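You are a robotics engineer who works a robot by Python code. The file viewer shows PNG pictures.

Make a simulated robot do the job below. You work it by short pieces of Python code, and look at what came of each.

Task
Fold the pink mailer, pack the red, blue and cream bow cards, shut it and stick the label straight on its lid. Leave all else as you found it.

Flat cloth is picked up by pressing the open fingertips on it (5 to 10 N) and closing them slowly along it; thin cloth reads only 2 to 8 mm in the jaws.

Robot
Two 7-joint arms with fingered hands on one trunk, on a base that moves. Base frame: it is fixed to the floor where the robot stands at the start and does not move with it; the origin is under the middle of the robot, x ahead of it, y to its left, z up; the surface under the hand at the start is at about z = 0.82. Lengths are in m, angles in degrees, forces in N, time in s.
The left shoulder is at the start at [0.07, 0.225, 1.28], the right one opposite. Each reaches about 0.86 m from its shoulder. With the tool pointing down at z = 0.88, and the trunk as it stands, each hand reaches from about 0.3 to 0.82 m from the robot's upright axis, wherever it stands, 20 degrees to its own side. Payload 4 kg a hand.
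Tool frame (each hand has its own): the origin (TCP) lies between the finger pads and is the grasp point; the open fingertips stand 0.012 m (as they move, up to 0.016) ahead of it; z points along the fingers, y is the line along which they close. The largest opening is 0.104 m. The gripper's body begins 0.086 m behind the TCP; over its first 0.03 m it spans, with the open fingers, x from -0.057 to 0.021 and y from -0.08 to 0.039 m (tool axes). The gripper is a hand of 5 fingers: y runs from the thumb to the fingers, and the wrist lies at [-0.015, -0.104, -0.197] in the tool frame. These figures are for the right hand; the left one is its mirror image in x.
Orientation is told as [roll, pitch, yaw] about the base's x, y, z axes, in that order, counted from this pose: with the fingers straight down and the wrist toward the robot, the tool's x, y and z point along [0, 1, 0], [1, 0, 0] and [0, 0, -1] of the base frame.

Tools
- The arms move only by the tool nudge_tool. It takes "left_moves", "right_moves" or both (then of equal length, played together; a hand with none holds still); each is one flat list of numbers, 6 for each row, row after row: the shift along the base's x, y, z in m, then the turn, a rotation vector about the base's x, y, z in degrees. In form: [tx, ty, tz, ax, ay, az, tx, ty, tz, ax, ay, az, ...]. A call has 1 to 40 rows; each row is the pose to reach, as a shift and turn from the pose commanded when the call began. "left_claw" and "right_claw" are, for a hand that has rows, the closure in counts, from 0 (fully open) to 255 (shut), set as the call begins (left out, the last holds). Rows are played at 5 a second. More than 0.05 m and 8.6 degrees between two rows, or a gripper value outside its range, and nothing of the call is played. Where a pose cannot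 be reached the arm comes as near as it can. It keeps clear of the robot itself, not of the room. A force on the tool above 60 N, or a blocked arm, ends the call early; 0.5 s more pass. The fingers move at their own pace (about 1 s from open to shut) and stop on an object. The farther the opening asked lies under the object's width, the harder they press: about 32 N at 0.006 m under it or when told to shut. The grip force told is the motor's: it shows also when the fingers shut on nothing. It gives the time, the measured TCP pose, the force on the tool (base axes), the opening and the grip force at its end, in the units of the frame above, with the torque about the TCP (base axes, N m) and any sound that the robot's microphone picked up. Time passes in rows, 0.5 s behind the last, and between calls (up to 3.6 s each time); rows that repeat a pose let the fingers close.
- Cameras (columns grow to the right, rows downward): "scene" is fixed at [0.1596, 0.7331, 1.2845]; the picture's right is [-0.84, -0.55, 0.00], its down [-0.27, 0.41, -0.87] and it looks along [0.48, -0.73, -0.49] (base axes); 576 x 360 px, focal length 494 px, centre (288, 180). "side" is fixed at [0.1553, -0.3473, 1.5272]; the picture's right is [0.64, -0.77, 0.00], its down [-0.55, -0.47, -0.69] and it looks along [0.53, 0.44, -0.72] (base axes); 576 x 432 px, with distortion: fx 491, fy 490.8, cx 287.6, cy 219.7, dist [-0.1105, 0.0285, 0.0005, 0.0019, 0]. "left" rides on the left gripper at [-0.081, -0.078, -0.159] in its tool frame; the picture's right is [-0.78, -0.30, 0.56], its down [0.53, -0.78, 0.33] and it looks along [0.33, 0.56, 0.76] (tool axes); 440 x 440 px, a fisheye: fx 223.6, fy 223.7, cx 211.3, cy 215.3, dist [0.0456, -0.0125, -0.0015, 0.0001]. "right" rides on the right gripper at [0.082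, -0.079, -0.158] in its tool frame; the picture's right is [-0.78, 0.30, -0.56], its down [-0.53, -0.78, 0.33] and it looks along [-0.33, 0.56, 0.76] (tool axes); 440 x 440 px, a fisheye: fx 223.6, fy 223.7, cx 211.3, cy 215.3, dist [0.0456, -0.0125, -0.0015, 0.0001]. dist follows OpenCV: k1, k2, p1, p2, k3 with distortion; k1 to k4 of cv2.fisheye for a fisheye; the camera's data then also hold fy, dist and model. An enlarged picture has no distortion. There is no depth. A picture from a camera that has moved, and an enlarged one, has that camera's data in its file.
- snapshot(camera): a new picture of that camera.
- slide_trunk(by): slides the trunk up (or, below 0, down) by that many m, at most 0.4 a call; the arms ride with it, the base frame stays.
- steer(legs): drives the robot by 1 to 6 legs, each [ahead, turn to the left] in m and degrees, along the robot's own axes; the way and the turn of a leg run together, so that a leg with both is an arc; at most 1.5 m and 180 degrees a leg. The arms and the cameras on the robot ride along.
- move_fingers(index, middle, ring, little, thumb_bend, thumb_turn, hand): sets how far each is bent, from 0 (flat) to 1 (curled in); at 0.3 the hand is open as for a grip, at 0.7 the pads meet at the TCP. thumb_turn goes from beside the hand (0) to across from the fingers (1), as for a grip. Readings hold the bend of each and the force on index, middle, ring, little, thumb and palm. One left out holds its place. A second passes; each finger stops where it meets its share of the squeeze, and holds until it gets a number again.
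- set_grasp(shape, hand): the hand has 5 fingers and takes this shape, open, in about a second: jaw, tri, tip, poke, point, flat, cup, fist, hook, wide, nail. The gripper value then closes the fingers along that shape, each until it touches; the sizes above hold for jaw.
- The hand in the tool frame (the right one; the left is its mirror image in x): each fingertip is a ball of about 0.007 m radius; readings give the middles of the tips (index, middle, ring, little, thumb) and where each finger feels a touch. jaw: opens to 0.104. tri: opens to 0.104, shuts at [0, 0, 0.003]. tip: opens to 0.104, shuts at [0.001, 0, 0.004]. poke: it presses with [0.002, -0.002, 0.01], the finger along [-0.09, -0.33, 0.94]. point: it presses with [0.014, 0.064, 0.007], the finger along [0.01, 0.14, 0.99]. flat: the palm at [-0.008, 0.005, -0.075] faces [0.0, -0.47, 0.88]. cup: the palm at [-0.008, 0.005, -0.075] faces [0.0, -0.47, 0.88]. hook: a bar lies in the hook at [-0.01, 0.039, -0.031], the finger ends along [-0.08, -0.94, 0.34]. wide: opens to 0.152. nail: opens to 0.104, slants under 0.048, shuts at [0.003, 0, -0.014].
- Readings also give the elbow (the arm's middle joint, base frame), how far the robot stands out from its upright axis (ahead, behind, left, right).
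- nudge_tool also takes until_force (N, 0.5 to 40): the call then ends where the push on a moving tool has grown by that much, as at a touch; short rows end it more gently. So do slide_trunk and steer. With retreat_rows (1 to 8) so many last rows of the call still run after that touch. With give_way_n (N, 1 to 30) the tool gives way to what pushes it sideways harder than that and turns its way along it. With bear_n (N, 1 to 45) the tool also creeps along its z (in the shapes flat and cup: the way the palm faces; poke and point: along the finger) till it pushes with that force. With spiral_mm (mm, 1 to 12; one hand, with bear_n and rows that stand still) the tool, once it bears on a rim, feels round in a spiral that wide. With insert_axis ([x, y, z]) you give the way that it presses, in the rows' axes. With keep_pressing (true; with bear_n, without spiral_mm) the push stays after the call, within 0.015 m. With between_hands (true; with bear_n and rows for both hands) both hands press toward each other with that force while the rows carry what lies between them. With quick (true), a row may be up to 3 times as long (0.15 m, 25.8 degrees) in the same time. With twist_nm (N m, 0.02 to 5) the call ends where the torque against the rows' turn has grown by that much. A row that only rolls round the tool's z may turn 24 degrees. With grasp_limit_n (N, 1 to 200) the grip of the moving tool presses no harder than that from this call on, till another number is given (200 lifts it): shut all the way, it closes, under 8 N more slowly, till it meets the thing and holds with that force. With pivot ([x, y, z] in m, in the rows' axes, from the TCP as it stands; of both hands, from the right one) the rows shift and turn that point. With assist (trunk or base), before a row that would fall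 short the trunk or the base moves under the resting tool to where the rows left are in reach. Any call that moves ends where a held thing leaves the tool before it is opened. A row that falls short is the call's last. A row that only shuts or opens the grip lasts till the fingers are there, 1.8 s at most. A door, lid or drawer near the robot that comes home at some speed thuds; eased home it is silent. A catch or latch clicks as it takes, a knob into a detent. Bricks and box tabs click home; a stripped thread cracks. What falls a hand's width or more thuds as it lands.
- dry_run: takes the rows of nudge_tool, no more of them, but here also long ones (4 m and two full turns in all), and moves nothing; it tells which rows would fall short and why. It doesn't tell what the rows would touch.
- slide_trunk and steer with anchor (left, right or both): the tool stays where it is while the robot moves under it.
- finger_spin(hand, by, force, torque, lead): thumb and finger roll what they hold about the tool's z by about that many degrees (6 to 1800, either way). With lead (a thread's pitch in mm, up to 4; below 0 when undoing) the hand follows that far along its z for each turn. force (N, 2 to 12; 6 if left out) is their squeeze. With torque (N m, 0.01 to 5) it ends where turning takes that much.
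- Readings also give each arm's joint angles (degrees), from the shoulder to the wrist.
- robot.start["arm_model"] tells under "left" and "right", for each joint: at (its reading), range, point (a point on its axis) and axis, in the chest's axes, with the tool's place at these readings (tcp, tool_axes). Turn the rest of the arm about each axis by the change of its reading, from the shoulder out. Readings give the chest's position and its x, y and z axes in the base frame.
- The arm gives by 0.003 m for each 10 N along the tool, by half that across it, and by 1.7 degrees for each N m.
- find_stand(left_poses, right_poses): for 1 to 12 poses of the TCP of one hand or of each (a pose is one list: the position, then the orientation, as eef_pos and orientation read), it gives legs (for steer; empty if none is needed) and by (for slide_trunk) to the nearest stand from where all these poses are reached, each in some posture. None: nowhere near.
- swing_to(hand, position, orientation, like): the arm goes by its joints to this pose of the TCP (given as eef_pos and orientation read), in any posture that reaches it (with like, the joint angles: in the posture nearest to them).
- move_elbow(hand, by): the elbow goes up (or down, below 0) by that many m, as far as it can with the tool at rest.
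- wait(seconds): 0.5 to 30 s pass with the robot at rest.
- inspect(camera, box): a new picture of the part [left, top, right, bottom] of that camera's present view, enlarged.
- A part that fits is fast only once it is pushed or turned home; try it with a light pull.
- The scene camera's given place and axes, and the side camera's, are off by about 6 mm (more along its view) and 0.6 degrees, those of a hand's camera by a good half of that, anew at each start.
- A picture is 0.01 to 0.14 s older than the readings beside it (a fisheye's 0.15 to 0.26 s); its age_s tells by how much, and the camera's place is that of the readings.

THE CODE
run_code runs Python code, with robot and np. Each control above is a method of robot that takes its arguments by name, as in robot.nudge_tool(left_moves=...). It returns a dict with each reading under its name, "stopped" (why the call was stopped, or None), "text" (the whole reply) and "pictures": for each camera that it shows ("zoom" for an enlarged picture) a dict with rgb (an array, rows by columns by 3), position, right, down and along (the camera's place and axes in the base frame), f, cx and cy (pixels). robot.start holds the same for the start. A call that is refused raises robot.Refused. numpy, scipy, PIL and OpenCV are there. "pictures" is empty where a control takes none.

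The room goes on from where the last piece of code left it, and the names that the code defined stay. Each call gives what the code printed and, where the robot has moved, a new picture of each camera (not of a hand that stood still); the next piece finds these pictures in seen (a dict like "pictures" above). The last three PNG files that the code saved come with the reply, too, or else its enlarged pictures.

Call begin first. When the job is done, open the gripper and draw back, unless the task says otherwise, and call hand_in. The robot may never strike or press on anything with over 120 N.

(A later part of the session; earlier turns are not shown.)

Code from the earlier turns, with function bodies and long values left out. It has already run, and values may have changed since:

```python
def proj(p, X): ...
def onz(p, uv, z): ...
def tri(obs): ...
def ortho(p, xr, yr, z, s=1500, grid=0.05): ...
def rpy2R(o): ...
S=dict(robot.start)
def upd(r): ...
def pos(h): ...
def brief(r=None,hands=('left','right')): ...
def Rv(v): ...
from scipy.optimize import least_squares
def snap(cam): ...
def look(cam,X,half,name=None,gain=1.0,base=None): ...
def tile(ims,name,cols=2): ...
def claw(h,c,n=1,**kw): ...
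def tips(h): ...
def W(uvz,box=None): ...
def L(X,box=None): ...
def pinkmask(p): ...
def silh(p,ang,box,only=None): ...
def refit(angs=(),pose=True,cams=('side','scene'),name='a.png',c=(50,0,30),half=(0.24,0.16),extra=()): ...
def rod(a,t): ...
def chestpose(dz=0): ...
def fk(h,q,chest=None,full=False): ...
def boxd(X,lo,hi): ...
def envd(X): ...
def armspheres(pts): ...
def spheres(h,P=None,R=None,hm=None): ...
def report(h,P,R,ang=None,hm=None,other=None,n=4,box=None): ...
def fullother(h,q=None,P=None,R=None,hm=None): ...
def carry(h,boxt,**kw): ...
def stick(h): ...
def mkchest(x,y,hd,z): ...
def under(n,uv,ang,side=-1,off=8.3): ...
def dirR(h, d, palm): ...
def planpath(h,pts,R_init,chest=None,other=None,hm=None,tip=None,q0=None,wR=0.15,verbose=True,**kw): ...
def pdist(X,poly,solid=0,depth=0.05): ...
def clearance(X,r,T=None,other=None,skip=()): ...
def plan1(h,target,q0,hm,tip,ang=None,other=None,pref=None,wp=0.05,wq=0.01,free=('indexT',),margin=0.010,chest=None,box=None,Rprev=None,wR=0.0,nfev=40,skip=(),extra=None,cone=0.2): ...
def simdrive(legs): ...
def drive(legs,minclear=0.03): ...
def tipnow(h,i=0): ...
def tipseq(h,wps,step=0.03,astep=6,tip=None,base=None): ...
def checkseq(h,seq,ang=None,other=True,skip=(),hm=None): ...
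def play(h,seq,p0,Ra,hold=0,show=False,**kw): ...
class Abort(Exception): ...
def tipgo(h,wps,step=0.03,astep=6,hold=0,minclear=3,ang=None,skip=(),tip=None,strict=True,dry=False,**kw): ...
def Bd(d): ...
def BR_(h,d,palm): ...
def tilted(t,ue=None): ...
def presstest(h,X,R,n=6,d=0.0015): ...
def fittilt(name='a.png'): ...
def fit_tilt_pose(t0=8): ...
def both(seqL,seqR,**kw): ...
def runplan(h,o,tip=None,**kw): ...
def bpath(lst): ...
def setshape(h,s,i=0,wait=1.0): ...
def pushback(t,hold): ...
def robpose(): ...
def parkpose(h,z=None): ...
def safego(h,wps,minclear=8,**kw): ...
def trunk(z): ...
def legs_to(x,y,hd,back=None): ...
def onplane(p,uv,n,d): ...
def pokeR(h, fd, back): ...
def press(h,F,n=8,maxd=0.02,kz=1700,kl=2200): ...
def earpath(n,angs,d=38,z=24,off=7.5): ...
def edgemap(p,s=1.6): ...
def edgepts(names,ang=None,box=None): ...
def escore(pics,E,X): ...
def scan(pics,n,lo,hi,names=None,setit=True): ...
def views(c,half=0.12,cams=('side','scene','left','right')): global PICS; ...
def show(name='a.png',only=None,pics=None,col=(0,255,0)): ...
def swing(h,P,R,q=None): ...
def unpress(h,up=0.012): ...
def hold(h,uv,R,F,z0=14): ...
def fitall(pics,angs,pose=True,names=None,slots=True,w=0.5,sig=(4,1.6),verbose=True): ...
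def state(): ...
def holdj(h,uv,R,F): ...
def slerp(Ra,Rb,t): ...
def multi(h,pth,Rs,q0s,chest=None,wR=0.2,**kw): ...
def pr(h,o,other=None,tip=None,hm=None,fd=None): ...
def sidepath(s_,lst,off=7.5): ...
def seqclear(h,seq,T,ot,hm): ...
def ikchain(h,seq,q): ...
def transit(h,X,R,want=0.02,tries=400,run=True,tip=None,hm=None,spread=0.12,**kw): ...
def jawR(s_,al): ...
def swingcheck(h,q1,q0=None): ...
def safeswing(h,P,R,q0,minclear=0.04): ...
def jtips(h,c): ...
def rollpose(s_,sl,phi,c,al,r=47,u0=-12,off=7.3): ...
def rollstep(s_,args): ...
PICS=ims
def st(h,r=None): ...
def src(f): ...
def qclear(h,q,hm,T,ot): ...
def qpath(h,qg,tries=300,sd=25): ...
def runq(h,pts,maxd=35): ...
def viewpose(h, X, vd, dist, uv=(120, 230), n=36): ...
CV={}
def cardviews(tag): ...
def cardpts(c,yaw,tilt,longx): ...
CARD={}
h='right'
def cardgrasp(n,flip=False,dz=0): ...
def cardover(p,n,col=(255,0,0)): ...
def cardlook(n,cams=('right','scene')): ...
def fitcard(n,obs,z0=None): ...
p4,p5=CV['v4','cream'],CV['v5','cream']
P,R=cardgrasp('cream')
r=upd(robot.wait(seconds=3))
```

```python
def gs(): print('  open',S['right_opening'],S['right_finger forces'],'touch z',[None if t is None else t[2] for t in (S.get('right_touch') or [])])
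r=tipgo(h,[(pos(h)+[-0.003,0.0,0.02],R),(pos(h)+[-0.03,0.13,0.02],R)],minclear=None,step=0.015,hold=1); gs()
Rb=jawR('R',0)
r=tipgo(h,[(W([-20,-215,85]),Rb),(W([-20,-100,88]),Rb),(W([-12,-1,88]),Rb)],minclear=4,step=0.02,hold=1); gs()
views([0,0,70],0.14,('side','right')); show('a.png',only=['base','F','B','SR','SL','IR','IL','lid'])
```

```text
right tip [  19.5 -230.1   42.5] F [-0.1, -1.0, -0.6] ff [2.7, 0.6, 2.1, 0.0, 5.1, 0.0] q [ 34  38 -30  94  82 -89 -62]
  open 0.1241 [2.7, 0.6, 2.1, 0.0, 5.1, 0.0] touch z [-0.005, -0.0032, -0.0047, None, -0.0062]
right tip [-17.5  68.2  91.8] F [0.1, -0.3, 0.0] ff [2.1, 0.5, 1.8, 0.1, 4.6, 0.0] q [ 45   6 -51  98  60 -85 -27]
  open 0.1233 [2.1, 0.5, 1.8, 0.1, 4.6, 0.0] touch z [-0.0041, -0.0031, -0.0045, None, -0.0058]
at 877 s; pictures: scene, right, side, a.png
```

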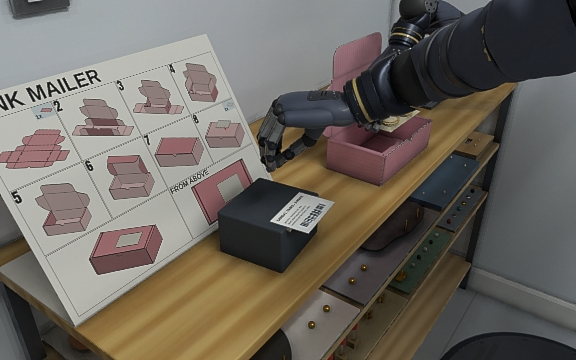

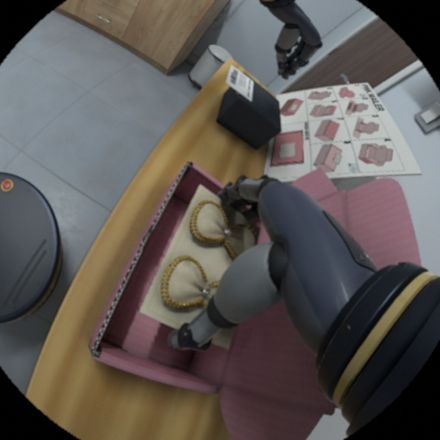

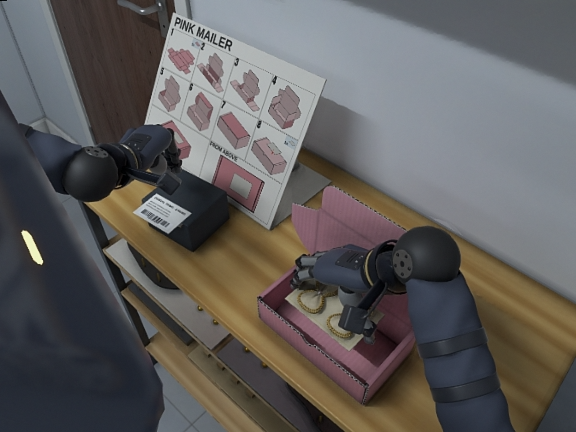

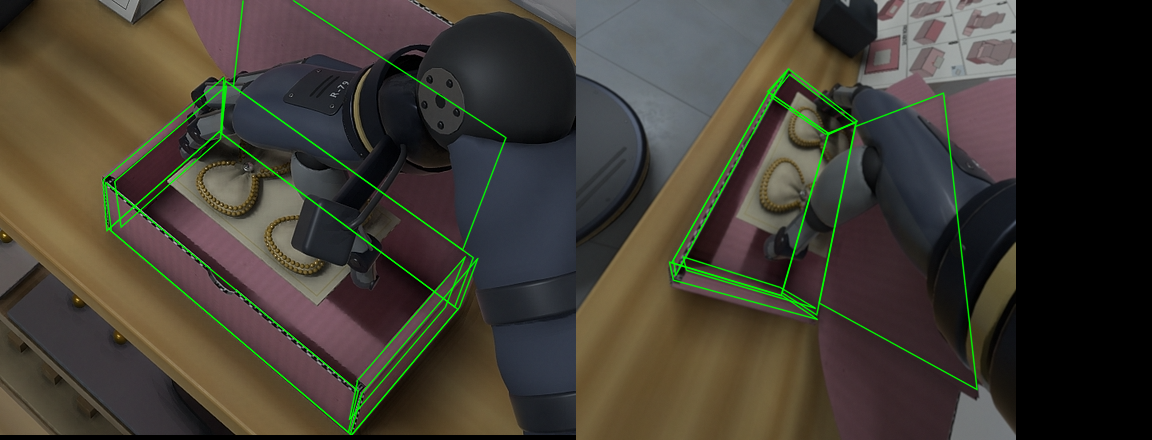

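```python
r=tipgo(h,[(W([-12,-2,22]),Rb)],minclear=2,step=0.012); gs()
r=tipgo(h,[(W([-12,-2,5.5]),Rb)],minclear=None,step=0.003,until_force=2); gs(); print(L(pos(h)))
r=claw(h,28,4); gs(); brief(r,())
r=tipgo(h,[(W([-12,-2,95]),Rb)],minclear=None,step=0.015)
views([0,0,30],0.14,('side','right')); tile(PICS,'a.png')
```

```text
right tip [-17.7  65.8  27.4] F [-0.4, 0.4, -0.3] ff [3.4, 1.3, 2.3, 0.0, 7.0, 0.1] q [ 39   8 -54  93  58 -78 -33]
  open 0.1241 [3.4, 1.3, 2.3, 0.0, 7.0, 0.1] touch z [-0.0042, -0.0024, -0.0056, None, -0.0059]
right tip [-17.9  67.5  11.2] F [0.6, -1.5, 2.5] ff [3.1, 3.6, 1.6, 0.0, 6.6, 0.0] q [ 38   8 -55  92  57 -76 -34]
  open 0.124 [3.1, 3.6, 1.6, 0.0, 6.6, 0.0] touch z [-0.0042, 0.0006, -0.0049, None, -0.006]
[-11.8656  -1.3435   6.8   ]
  open 0.1358 [0.0, 0.0, 0.0, 0.0, 0.0, 0.1] touch z [-0.0042, 0.0006, -0.0049, None, -0.006]
t=881.9 stopped=None
   > right joints allow a turn about the tool's z of: [80.0, -100.0]
right tip [-18.9  70.1 100.3] F [0.3, -0.2, 0.0] ff [0.0, 0.1, 0.0, 0.0, 0.0, 0.0] q [ 45   6 -50  98  60 -87 -26]
at 884 s; pictures: scene, right, side, a.png
```

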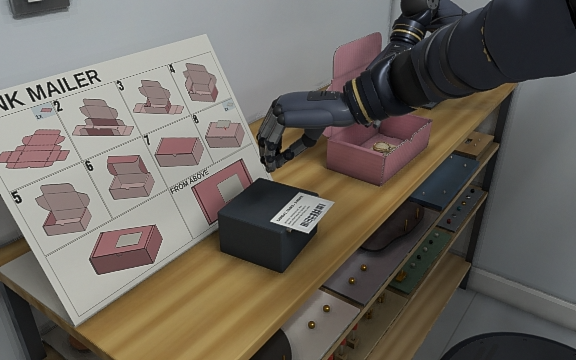

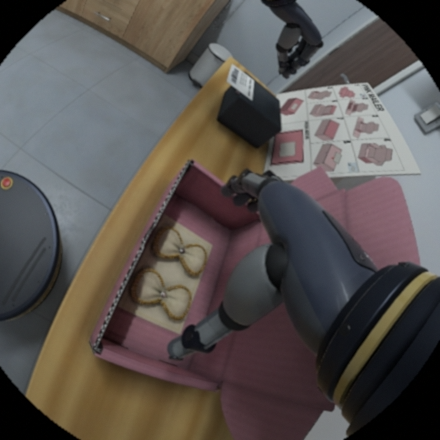

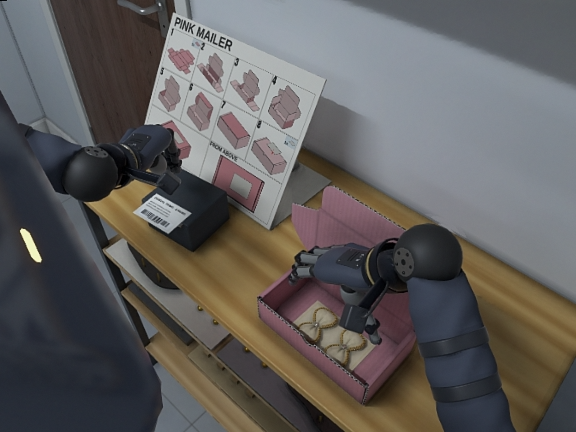

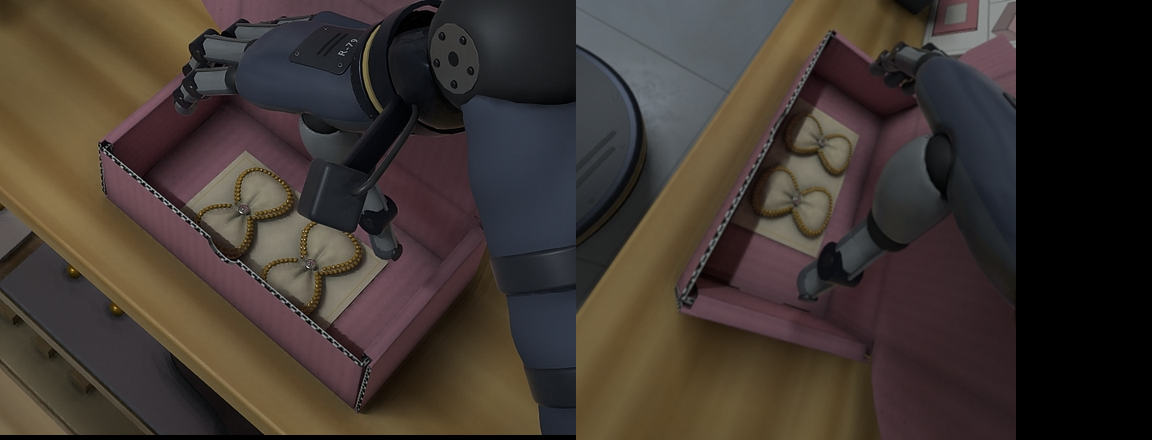

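```python
z=CARD['red']; Rc=Rv([0,0,z[3]])@Rv([z[4],0,0]); R=Rv([0,0,z[3]])@rpy2R([-8,0,0])
P=z[:3]+Rc@[0,-0.001,-0.0015]+R@[0,0,0.0055]; print(P)
tipgo(h,[(W([-25,-215,100]),Rb)],minclear=4)
transit(h,P-R[:,2]*0.05,R)
tipgo(h,[(P-R[:,2]*0.028,R)],minclear=None,step=0.01); print(np.round(tips(h),4))
ps=cardlook('red',('right',)); b=snap('right'); p6=look('right',z[:3],0.085,base=b); tile([cardover(p6,'red')],'a.png',1)
```

```text
[ 0.6726 -0.5839  0.8314]
right tip [ -31.2 -140.6  108.5] F [0.0, 0.4, 0.9] ff [0.0, 0.0, 0.1, 0.1, 0.1, 0.0] q [ 38  38 -37 112  82 -87 -40]
right tip [ 260.8 -417.8   64.4] F [-1.0, -0.3, -0.1] ff [0.0, 0.1, 0.0, 0.0, 0.0, 0.1] q [ 41  36 -31  84  31 -72  14]
right tip [ 259.3 -417.4   42.3] F [-0.7, -0.3, -1.0] ff [0.1, 0.0, 0.0, 0.1, 0.1, 0.0] q [ 39  35 -31  83  29 -70  15]
[[ 0.7461 -0.5736  0.8643]
 [ 0.746  -0.5907  0.866 ]
 [ 0.7469 -0.6062  0.8713]
 [ 0.7422 -0.619   0.8957]
 [ 0.5975 -0.5741  0.8656]]
at 891 s; pictures: scene, right, side, a.png
```

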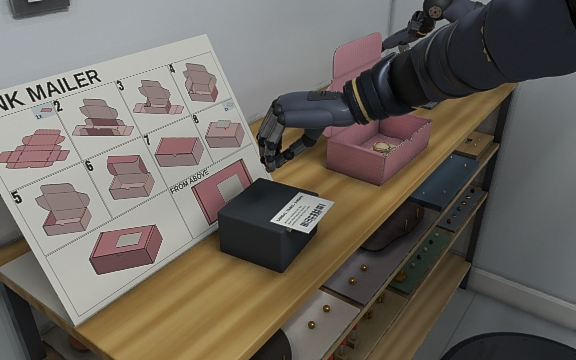

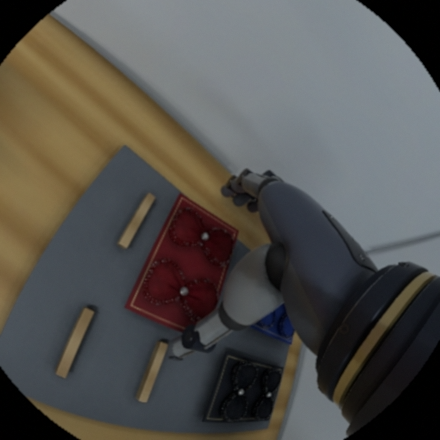

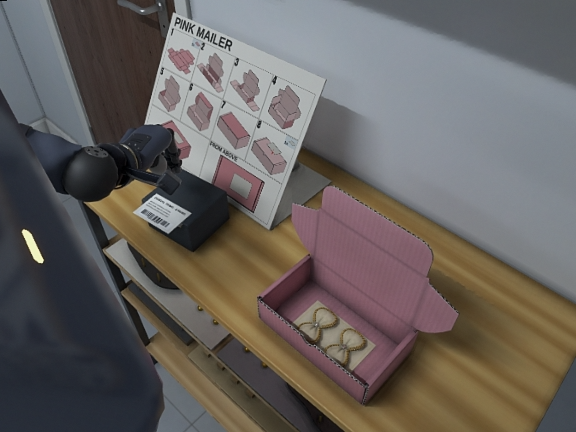

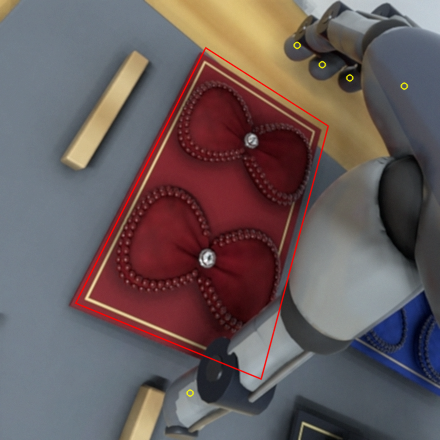

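```python
P=P+[-0.0012,0,0]
tipgo(h,[(P-R[:,2]*0.008,R)],minclear=None,step=0.005,until_force=2.5)
r=tipgo(h,[(P+R[:,2]*0.002,R)],minclear=None,step=0.002,until_force=2); print(pos(h),np.round(tips(h),4),S[h+'_finger forces'])
r=claw(h,38,4); print(np.round(tips(h),4),S[h+'_finger forces'],S[h+'_opening'],S[h+'_mean force'],S.get(h+'_touch') if 'right_touch' in r['text'] else None)
p6=look('right',z[:3],0.085); tile([cardover(p6,'red')],'a.png',1)
```

```text
right tip [ 258.7 -422.6   24.2] F [-0.2, -0.4, -0.1] ff [0.0, 0.0, 0.1, 0.1, 0.1, 0.1] q [ 38  35 -31  81  29 -67  15]
t=893.4 stopped=stopped in row 5 (right hand): the force on the tool changed by as much as was asked; the commanded pose now lies on the row's line, as far along as the tool got
 right p=[0.6716, -0.5827, 0.8358] o=[-7.7, 0.0, -1.3] F=[0.2, 0.0, 1.2] open=0.1358 ff=[0.0, 0.1, 0.0, 0.1, 1.0, 0.0]
   > right joints allow a turn about the tool's z of: [120.0, -80.0]
   > stopped in row 5 (right hand): the force on the tool changed by as much as was asked; the commanded pose now lies on the row's line, as far along as the tool got
right tip [ 258.9 -421.4   20. ] F [0.2, 0.0, 1.2] ff [0.0, 0.1, 0.0, 0.1, 1.0, 0.0] q [ 38  35 -31  81  30 -66  14]
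[ 0.6716 -0.5827  0.8358] [[ 0.7454 -0.5775  0.842 ]
 [ 0.7455 -0.5946  0.8436]
 [ 0.7465 -0.6102  0.8488]
 [ 0.7419 -0.6233  0.873 ]
 [ 0.5955 -0.5797  0.8434]] [0.0, 0.1, 0.0, 0.1, 1.0, 0.0]
[[ 0.7454 -0.579   0.8405]
 [ 0.7467 -0.5963  0.8412]
 [ 0.7472 -0.6127  0.8467]
 [ 0.7421 -0.6245  0.8689]
 [ 0.6043 -0.5817  0.8407]] [0.0, 0.0, 0.0, 0.0, 3.7, 0.1] 0.1306 [0.61, 0.07, 2.3] [None, None, None, None, [-0.0002, -0.0763, -0.0011]]
at 895 s; pictures: scene, right, side, a.png
```

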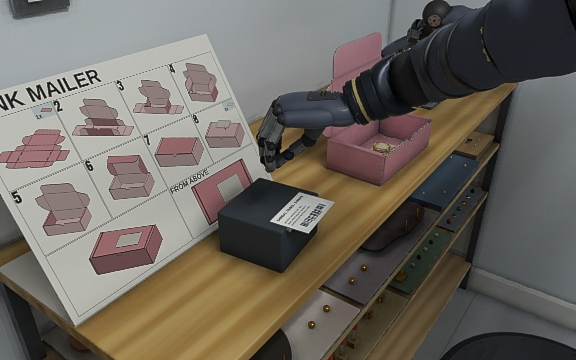

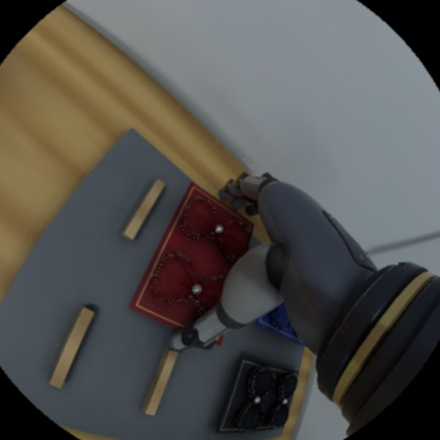

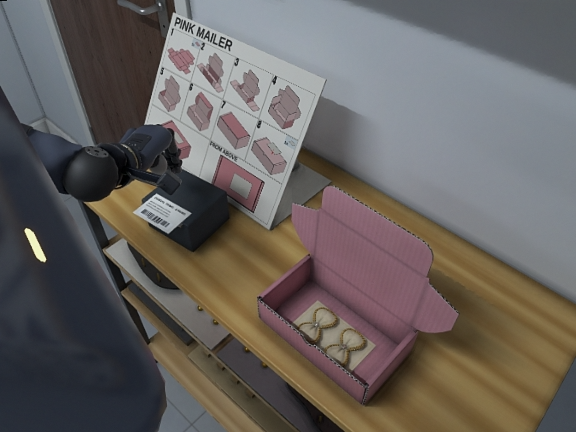

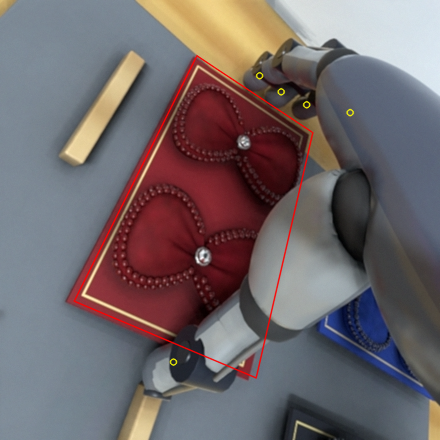

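```python
tipgo(h,[(pos(h)+[0,0.03,0.045],R)],minclear=None,step=0.008)
p7=look('right',[0.60,-0.585,0.835],0.05)
o=ortho(p7,(0.54,0.66),(-0.65,-0.53),0.836,4000,0.01); tile([np.asarray(p7['rgb']),o],'a.png')
```

```text
right tip [ 254.6 -392.9   61.9] F [0.4, -0.1, 0.1] ff [0.0, 0.0, 0.1, 0.1, 0.0, 0.0] q [ 41  34 -32  87  28 -74  18]
at 897 s; pictures: scene, right, side, a.png
```

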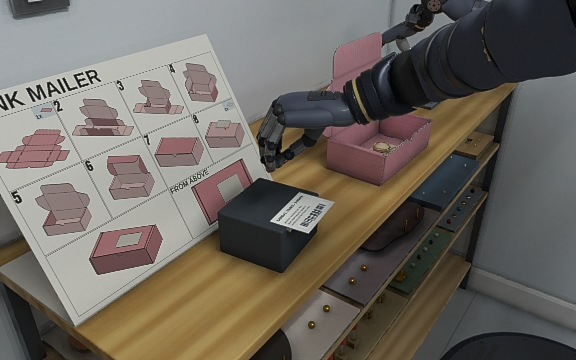

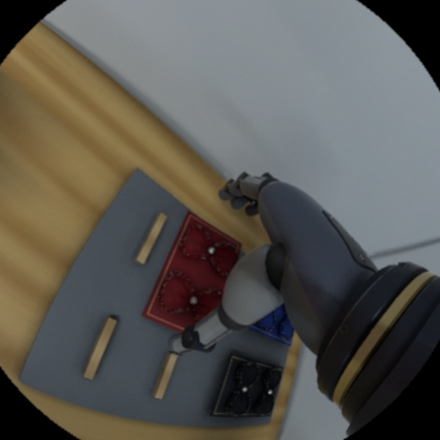

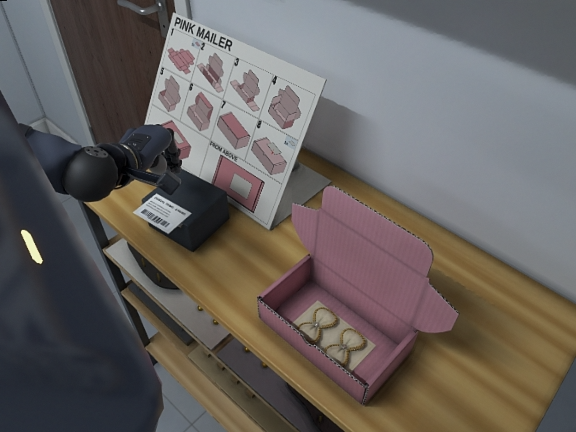

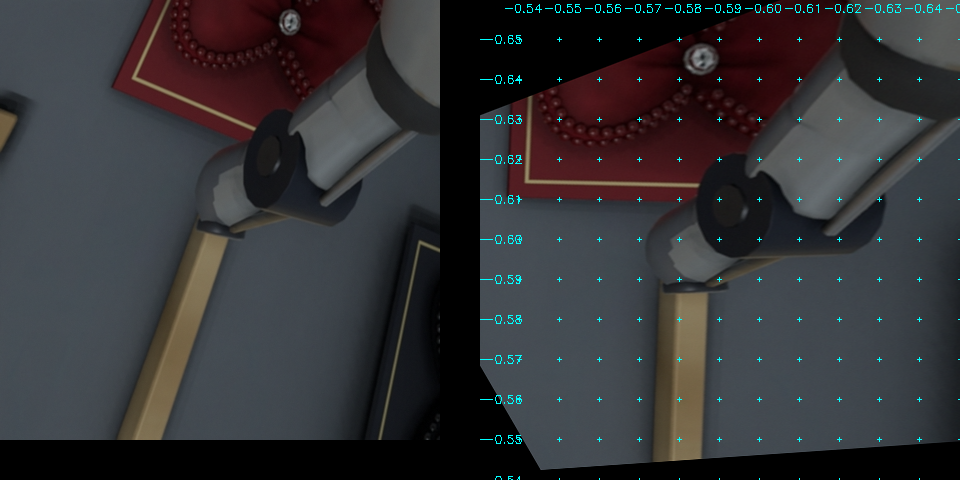

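```python
claw(h,28,3)
R=Rv([0,0,-1.6])@rpy2R([-4,0,0]); P=np.array([0.6718,-0.5717,0.8312])
tipgo(h,[(P+[0,0,0.03],R)],minclear=None,step=0.01); print(np.round(tips(h),4))
P=P+[0,-0.5690-tips(h)[4][1],0]
tipgo(h,[(P+[0,0,0.008],R)],minclear=None,step=0.005,until_force=2.5)
r=tipgo(h,[(P-[0,0,0.003],R)],minclear=None,step=0.002,until_force=2); print(pos(h),np.round(tips(h),4),S[h+'_finger forces'])
r=claw(h,38,4); print(np.round(tips(h),4),S[h+'_finger forces'],S[h+'_opening'],S[h+'_mean force'],S.get(h+'_touch') if 'right_touch' in r['text'] else None)
p6=look('right',z[:3],0.085); tile([cardover(p6,'red')],'a.png',1)
```

```text
right tip [ 259.5 -412.4   45.5] F [0.5, -0.1, 0.6] ff [0.0, 0.0, 0.0, 0.1, 0.1, 0.0] q [ 39  35 -29  83  33 -70  15]
[[ 0.7466 -0.5686  0.8675]
 [ 0.7475 -0.585   0.8689]
 [ 0.7472 -0.6021  0.8731]
 [ 0.7411 -0.6162  0.8936]
 [ 0.5967 -0.571   0.8703]]
right tip [ 257.8 -408.7   22.9] F [0.0, 0.0, 0.2] ff [0.0, 0.0, 0.0, 0.0, 0.1, 0.2] q [ 37  34 -30  81  32 -67  14]
right tip [ 259.6 -409.1   12. ] F [0.3, 0.9, 1.1] ff [0.0, 0.0, 0.0, 0.0, 0.2, 0.1] q [ 37  33 -30  80  31 -65  14]
[ 0.6724 -0.5695  0.828 ] [[ 0.7469 -0.5653  0.834 ]
 [ 0.7478 -0.5817  0.8354]
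 [ 0.7474 -0.5988  0.8397]
 [ 0.7412 -0.6128  0.8602]
 [ 0.5969 -0.5674  0.8366]] [0.0, 0.0, 0.0, 0.0, 0.2, 0.1]
[[ 0.7438 -0.5659  0.8342]
 [ 0.743  -0.582   0.8337]
 [ 0.741  -0.5996  0.8361]
 [ 0.7326 -0.6114  0.8539]
 [ 0.6038 -0.5663  0.8334]] [0.8, 0.1, 1.1, 0.0, 3.3, 0.0] 0.127 [-0.86, 0.2, 2.04] [[0.006, 0.0655, 0.0003], None, [-0.0285, 0.061, -0.0065], None, [0.0, -0.0677, 0.0002]]
at 904 s; pictures: scene, right, side, a.png
```

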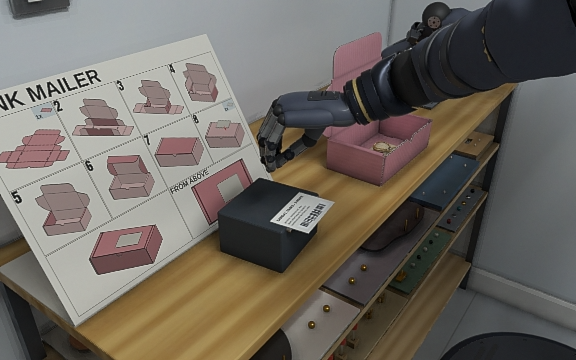

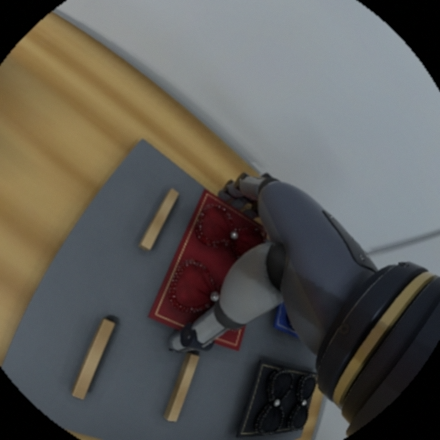

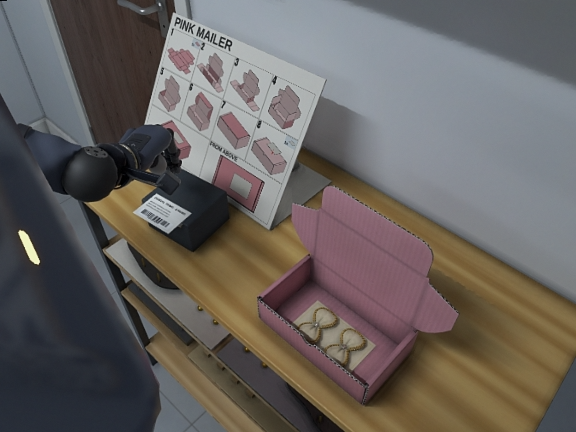

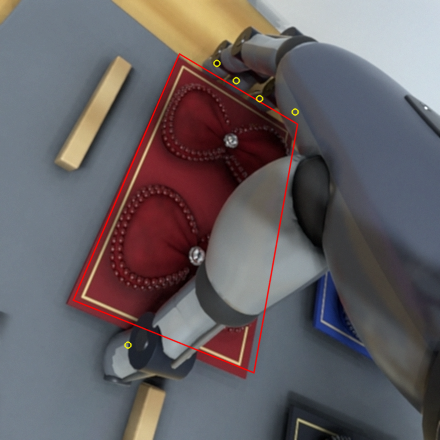

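```python
r=claw(h,52,5,grasp_limit_n=6); print(S[h+'_opening'],S[h+'_finger forces'],S.get(h+'_mean force'),np.round(tips(h),4),S[h+'_touch'])
r=tipgo(h,[(pos(h)+[0,0,0.012],R)],minclear=None,step=0.003,hold=3); print(S[h+'_opening'],S[h+'_finger forces'],S.get(h+'_mean force'),S[h+'_fingertips'],S[h+'_touch'])
r=upd(robot.wait(seconds=2)); print(S[h+'_opening'],S[h+'_finger forces'],S.get(h+'_mean force'),S[h+'_fingertips'],S[h+'_touch'])
p6=look('right',z[:3],0.085); tile([cardover(p6,'red')],'a.png',1)
```

```text
0.1238 [2.5, 1.1, 2.1, 0.0, 7.0, 0.1] [-0.74, -0.09, 4.09] [[ 0.7421 -0.5662  0.8337]
 [ 0.7424 -0.5836  0.8338]
 [ 0.74   -0.5993  0.8367]
 [ 0.7336 -0.6139  0.8563]
 [ 0.6046 -0.5677  0.8349]] [[0.0066, 0.0639, -0.0025], [-0.0103, 0.0661, 0.0021], [-0.0287, 0.0624, -0.0063], None, [0.0005, -0.0661, -0.0021]]
right tip [ 254.8 -409.    20.7] F [-0.4, 0.1, 0.4] ff [2.7, 1.5, 2.5, 0.0, 6.6, 0.0] q [ 38  34 -30  81  32 -67  14]
0.1238 [2.7, 1.5, 2.5, 0.0, 6.6, 0.0] [0.0, 0.06, -0.14] [[0.0058, 0.0682, -0.0029], [-0.0109, 0.0677, -0.0023], [-0.0275, 0.0673, -0.0037], [-0.0436, 0.0614, -0.0222], [0.0011, -0.068, -0.003]] [[0.006, 0.062, -0.0035], [-0.0105, 0.0631, -0.004], [-0.0281, 0.0619, -0.0068], None, [0.0, -0.0623, -0.0049]]
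0.1223 [2.4, 1.2, 3.4, 0.0, 6.9, 0.0] [0.09, 0.0, -0.24] [[0.0058, 0.0682, -0.0029], [-0.0109, 0.0677, -0.0023], [-0.0277, 0.0665, -0.0025], [-0.0436, 0.0614, -0.0222], [0.0006, -0.0675, -0.0032]] [[0.0059, 0.0627, -0.0042], [-0.0113, 0.0625, -0.0034], [-0.0279, 0.0625, -0.0059], None, [-0.0006, -0.062, -0.0056]]
at 908 s; pictures: scene, right, side, a.png
```

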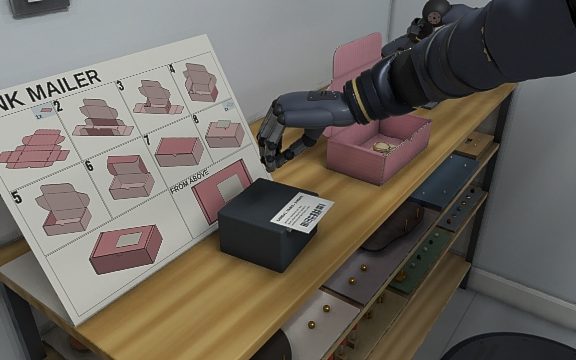

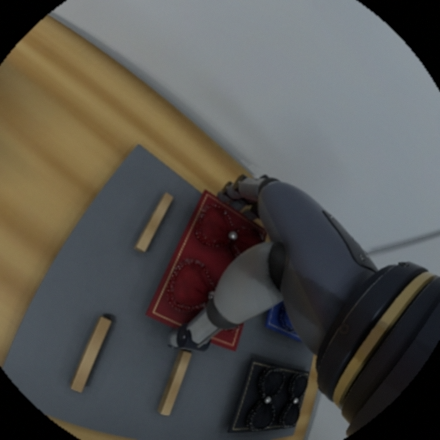

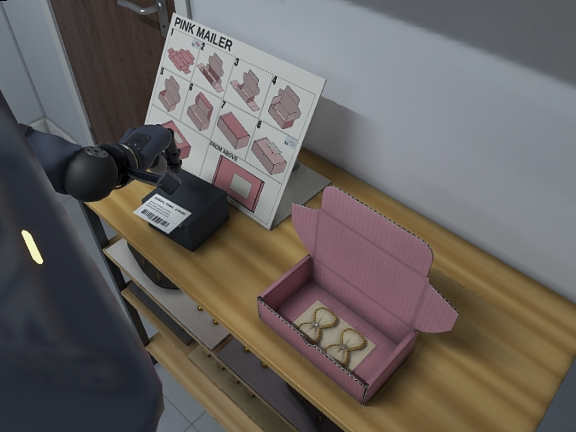

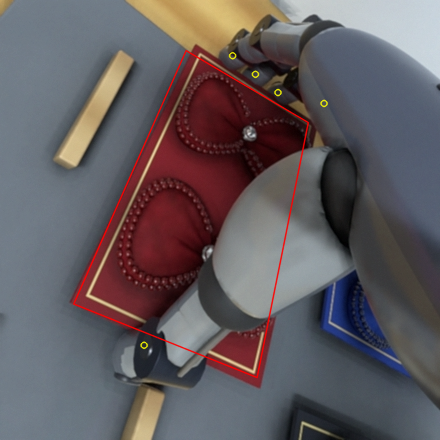

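```python
r=tipgo(h,[(pos(h)+[0,0.0,0.03],R),(np.array([0.56,-0.43,0.875]),rpy2R([0,0,45]))],minclear=None,step=0.02,astep=5); gs()
r=tipgo(h,[(W([-20,-215,88]),Rb),(W([-20,-100,90]),Rb),(W([-12,-1,90]),Rb)],minclear=4,step=0.02,astep=5,hold=1); gs()
r=tipgo(h,[(W([-12,-2,32]),Rb)],minclear=2,step=0.012); gs()
r=tipgo(h,[(W([-12,-2,12]),Rb)],minclear=None,step=0.002,until_force=1.5); gs(); print(L(pos(h)))
views([0,0,30],0.14,('side','right')); tile(PICS,'a.png')
```

```text
right tip [ 105.1 -230.7   55.3] F [-0.2, -0.4, 0.5] ff [2.2, 1.0, 3.8, 0.1, 6.7, 0.0] q [ 31  41 -32 105  62 -72 -16]
  open 0.1226 [2.2, 1.0, 3.8, 0.1, 6.7, 0.0] touch z [-0.0035, -0.0031, -0.0054, None, -0.0033]
right tip [-16.6  66.4  93.8] F [-0.1, -0.1, -0.7] ff [2.0, 0.5, 3.8, 0.0, 6.3, 0.0] q [ 48   8 -54  97  64 -82 -25]
  open 0.1233 [2.0, 0.5, 3.8, 0.0, 6.3, 0.0] touch z [-0.0032, -0.0024, -0.0047, None, -0.0035]
right tip [-17.8  66.2  35.8] F [-0.7, 0.3, 0.6] ff [2.4, 0.5, 2.9, 0.0, 5.6, 0.0] q [ 43   9 -57  95  60 -76 -29]
  open 0.1244 [2.4, 0.5, 2.9, 0.0, 5.6, 0.0] touch z [-0.0036, -0.0027, -0.0055, None, -0.0041]
right tip [-17.9  67.   15.1] F [1.0, 0.1, 0.6] ff [2.3, 0.3, 3.2, 0.1, 5.3, 0.0] q [ 42   9 -58  92  60 -74 -32]
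  open 0.1214 [2.3, 0.3, 3.2, 0.1, 5.3, 0.0] touch z [-0.0042, -0.0033, -0.004, None, -0.0043]
[-11.9712  -1.2494  12.5   ]
at 920 s; pictures: scene, right, side, a.png
```

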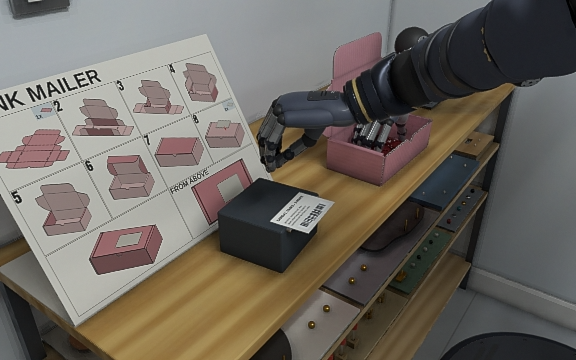

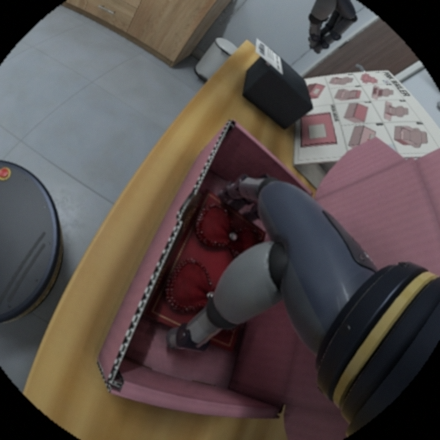

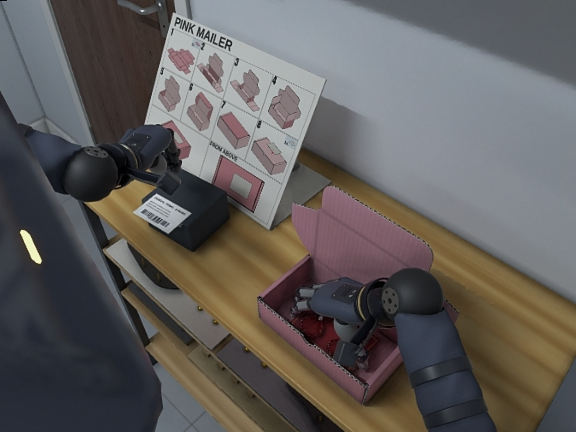

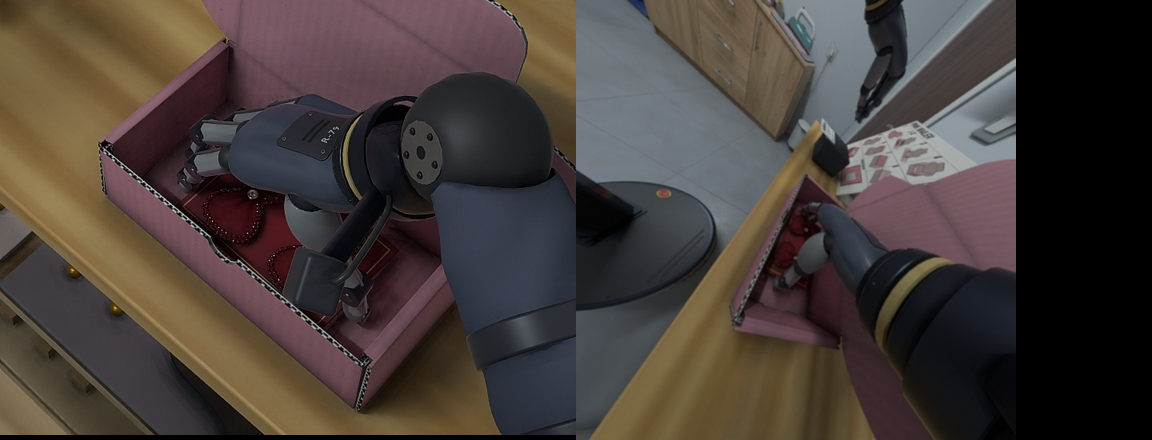

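```python
r=claw(h,28,4); gs(); brief(r,())
r=tipgo(h,[(W([-12,-2,95]),Rb)],minclear=None,step=0.015)
views([0,0,30],0.14,('side','right')); tile(PICS,'b.png')
z=CARD['blue']; R=Rv([0,0,z[3]])@rpy2R([0,0,-90]); P=np.r_[z[:2],0.8305]+R@[0.011,0,0]; print(P)
wp=[(W([-25,-215,100]),Rb),(np.array([0.58,-0.50,0.93]),rpy2R([0,0,0])),(np.array([0.66,-0.66,0.91]),rpy2R([0,0,-70])),(P+[0,0,0.04],R)]
print(checkseq(h,tipseq(h,wp,0.04,7.5,None)[0])[:5])
tipgo(h,wp+[(P,R)],0.045,8,minclear=None,dry=True)
```

```text
open 0.1352 [0.1, 0.0, 0.0, 0.0, 0.1, 0.1] touch z [-0.0042, -0.0033, -0.004, None, -0.0043]
t=921.5 stopped=None
   > right joints allow a turn about the tool's z of: [90.0, -100.0]
right tip [-19.5  71.9 102.4] F [0.7, 0.5, -0.1] ff [0.0, 0.0, 0.0, 0.0, 0.0, 0.0] q [ 48   9 -55  98  64 -83 -24]
[ 0.6902 -0.7317  0.8305]
[(9.9, 'cards', 'middleT', 30), (21.9, 'T', 'palm', 0), (22.0, 'DR', 'littleT', 6), (24.7, 'lid', 'palm', 0), (24.8, 'wall', 'middle2', 30)]
every row is in reach
right fingertips at the last pose, as now bent (base frame): [[0.694, -0.805, 0.836], [0.677, -0.806, 0.835], [0.661, -0.807, 0.839], [0.645, -0.799, 0.857], [0.692, -0.655, 0.838]]
at 923 s; pictures: scene, right, side, b.png
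```

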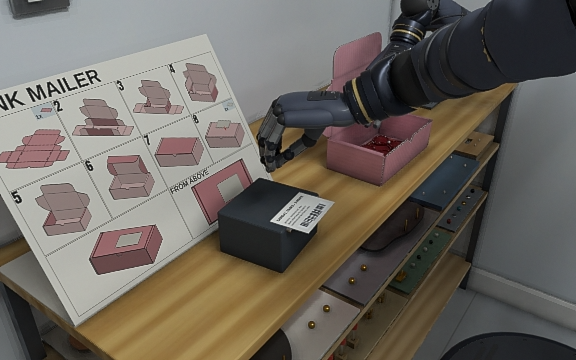

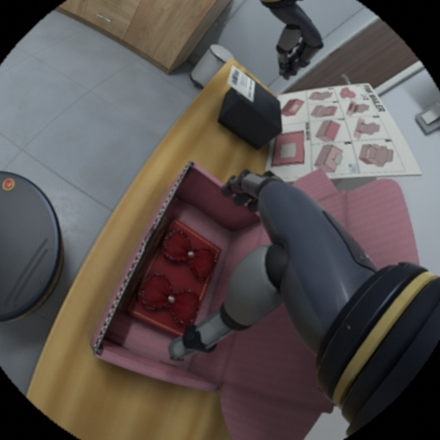

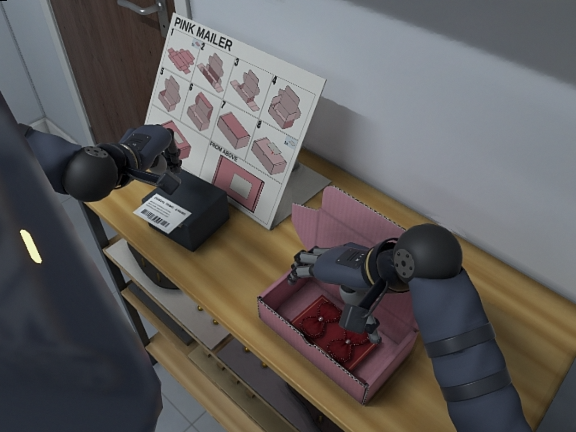

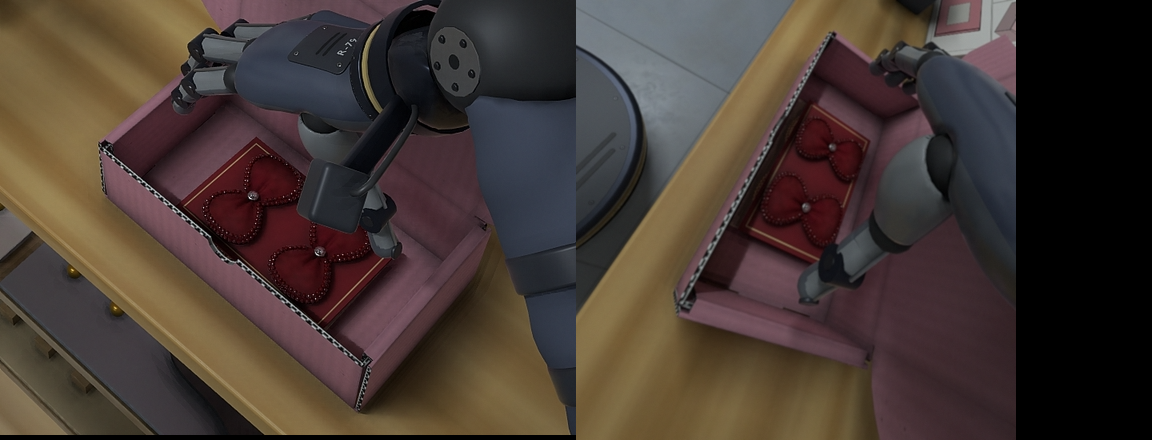

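```python
tipgo(h,wp,0.035,7,minclear=5)
tipgo(h,[(P+[0,0,0.028],R)],minclear=None,step=0.01); print(np.round(tips(h),4))
p8=look('right',z[:3],0.085); tile([cardover(p8,'blue')],'a.png',1)
```

```text
right tip [ 221.5 -651.8   53.5] F [0.4, -0.7, 0.1] ff [0.0, 0.0, 0.0, 0.0, 0.0, 0.1] q [ 62  21 -26  35  -3 -88  82]
right tip [ 219.9 -653.2   44.4] F [0.1, 0.3, -1.2] ff [0.0, 0.0, 0.0, 0.0, 0.0, 0.0] q [ 62  20 -27  33  -4 -86  83]
[[ 0.6931 -0.8067  0.8664]
 [ 0.6752 -0.8067  0.8659]
 [ 0.6609 -0.8075  0.8697]
 [ 0.6439 -0.8     0.8879]
 [ 0.6916 -0.657   0.8668]]
at 931 s; pictures: scene, right, side, a.png
```

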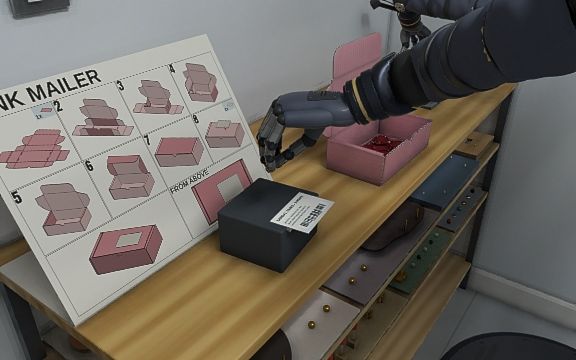

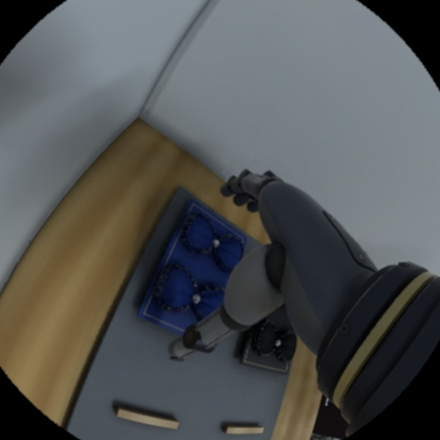

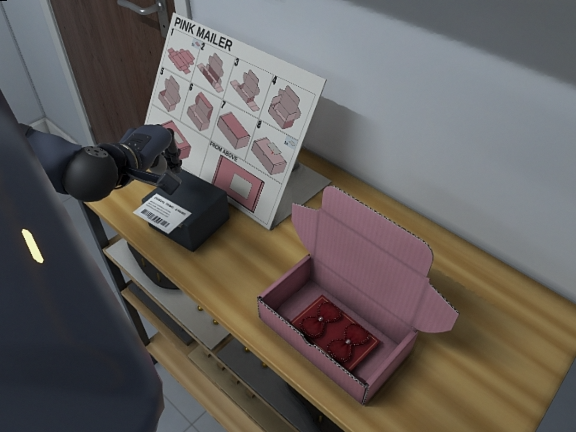

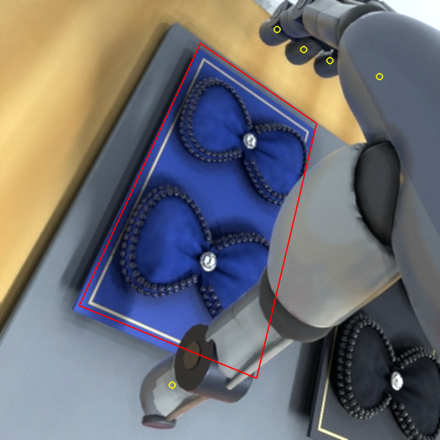

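```python
P=P+[0,0.0015,0]
tipgo(h,[(P+[0,0,0.008],R)],minclear=None,step=0.005,until_force=2.5)
r=tipgo(h,[(P-[0,0,0.0015],R)],minclear=None,step=0.002,until_force=2); print(pos(h),np.round(tips(h),4),S[h+'_finger forces'])
r=claw(h,38,4); print(np.round(tips(h),4),S[h+'_finger forces'],S[h+'_opening'],S[h+'_mean force'],S.get(h+'_touch') if 'right_touch' in r['text'] else None)
if tips(h)[[0,1,4],2].max()<0.8375:
    r=claw(h,52,5,grasp_limit_n=6); print(S[h+'_opening'],S[h+'_finger forces'],S.get(h+'_mean force'),np.round(tips(h),4),S[h+'_touch'])
    r=tipgo(h,[(pos(h)+[0,0,0.012],R)],minclear=None,step=0.003,hold=3); print(S[h+'_opening'],S[h+'_finger forces'],S.get(h+'_mean force'),S[h+'_fingertips'],S[h+'_touch'])
    r=upd(robot.wait(seconds=2)); print(S[h+'_opening'],S[h+'_finger forces'],S.get(h+'_mean force'),S[h+'_fingertips'],S[h+'_touch'])
p8=look('right',z[:3],0.085); tile([cardover(p8,'blue')],'a.png',1)
```

```text
right tip [ 224.1 -650.3   22.3] F [0.5, 0.2, -1.5] ff [0.0, 0.0, 0.1, 0.0, 0.1, 0.1] q [ 62  19 -27  28  -4 -82  84]
right tip [ 219.9 -651.7   14.5] F [0.6, -0.4, 0.9] ff [0.0, 0.0, 0.1, 0.0, 0.1, 0.0] q [ 62  19 -27  28  -4 -81  85]
[ 0.689  -0.7307  0.8298] [[ 0.6932 -0.8052  0.8365]
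 [ 0.6753 -0.8052  0.8361]
 [ 0.661  -0.806   0.8399]
 [ 0.6441 -0.7987  0.8582]
 [ 0.6917 -0.6555  0.8385]] [0.0, 0.0, 0.1, 0.0, 0.1, 0.0]
[[ 0.6943 -0.8021  0.8333]
 [ 0.6767 -0.8047  0.8331]
 [ 0.6615 -0.7997  0.8332]
 [ 0.6455 -0.794   0.8518]
 [ 0.6924 -0.6621  0.8341]] [1.2, 1.9, 1.0, 0.1, 2.3, 0.0] 0.1267 [0.15, -0.71, 1.24] [[0.0067, 0.0662, -0.0035], [-0.0136, 0.0764, 0.0028], [-0.0267, 0.0632, -0.0061], None, [-0.0003, -0.0648, -0.0036]]
0.1246 [2.6, 3.3, 0.9, 0.0, 5.1, 0.1] [-0.16, -2.21, 3.26] [[ 0.6926 -0.8005  0.8321]
 [ 0.6751 -0.8036  0.8335]
 [ 0.6592 -0.7993  0.8341]
 [ 0.6437 -0.7931  0.852 ]
 [ 0.6905 -0.6619  0.8336]] [[0.0064, 0.0629, -0.0061], [-0.0127, 0.0747, 0.0043], [-0.0268, 0.0622, -0.0065], None, [-0.0004, -0.0661, -0.0042]]
right tip [ 220.1 -647.3   21.5] F [0.4, 0.5, -0.2] ff [3.7, 1.8, 1.9, 0.0, 7.3, 0.0] q [ 61  20 -27  31  -4 -83  84]
0.123 [3.7, 1.8, 1.9, 0.0, 7.3, 0.0] [-0.02, -0.02, -0.25] [[0.0061, 0.0691, -0.0028], [-0.0108, 0.0678, -0.0013], [-0.0272, 0.0679, -0.0039], [-0.0428, 0.0612, -0.0226], [-0.0008, -0.0682, -0.0021]] [[0.006, 0.0628, -0.0065], [-0.0108, 0.0629, -0.0032], [-0.0269, 0.0621, -0.006], None, [-0.0001, -0.0618, -0.0072]]
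0.1218 [2.9, 1.6, 1.5, 0.1, 5.9, 0.1] [-0.04, 0.16, -0.19] [[0.0066, 0.0679, -0.0023], [-0.0108, 0.0668, -0.001], [-0.0272, 0.0679, -0.0039], [-0.0428, 0.0612, -0.0226], [-0.001, -0.0685, -0.004]] [[0.0062, 0.0618, -0.0064], [-0.0107, 0.0623, -0.0044], [-0.0269, 0.0624, -0.0062], None, [-0.0013, -0.0634, -0.0059]]
at 940 s; pictures: scene, right, side, a.png
```

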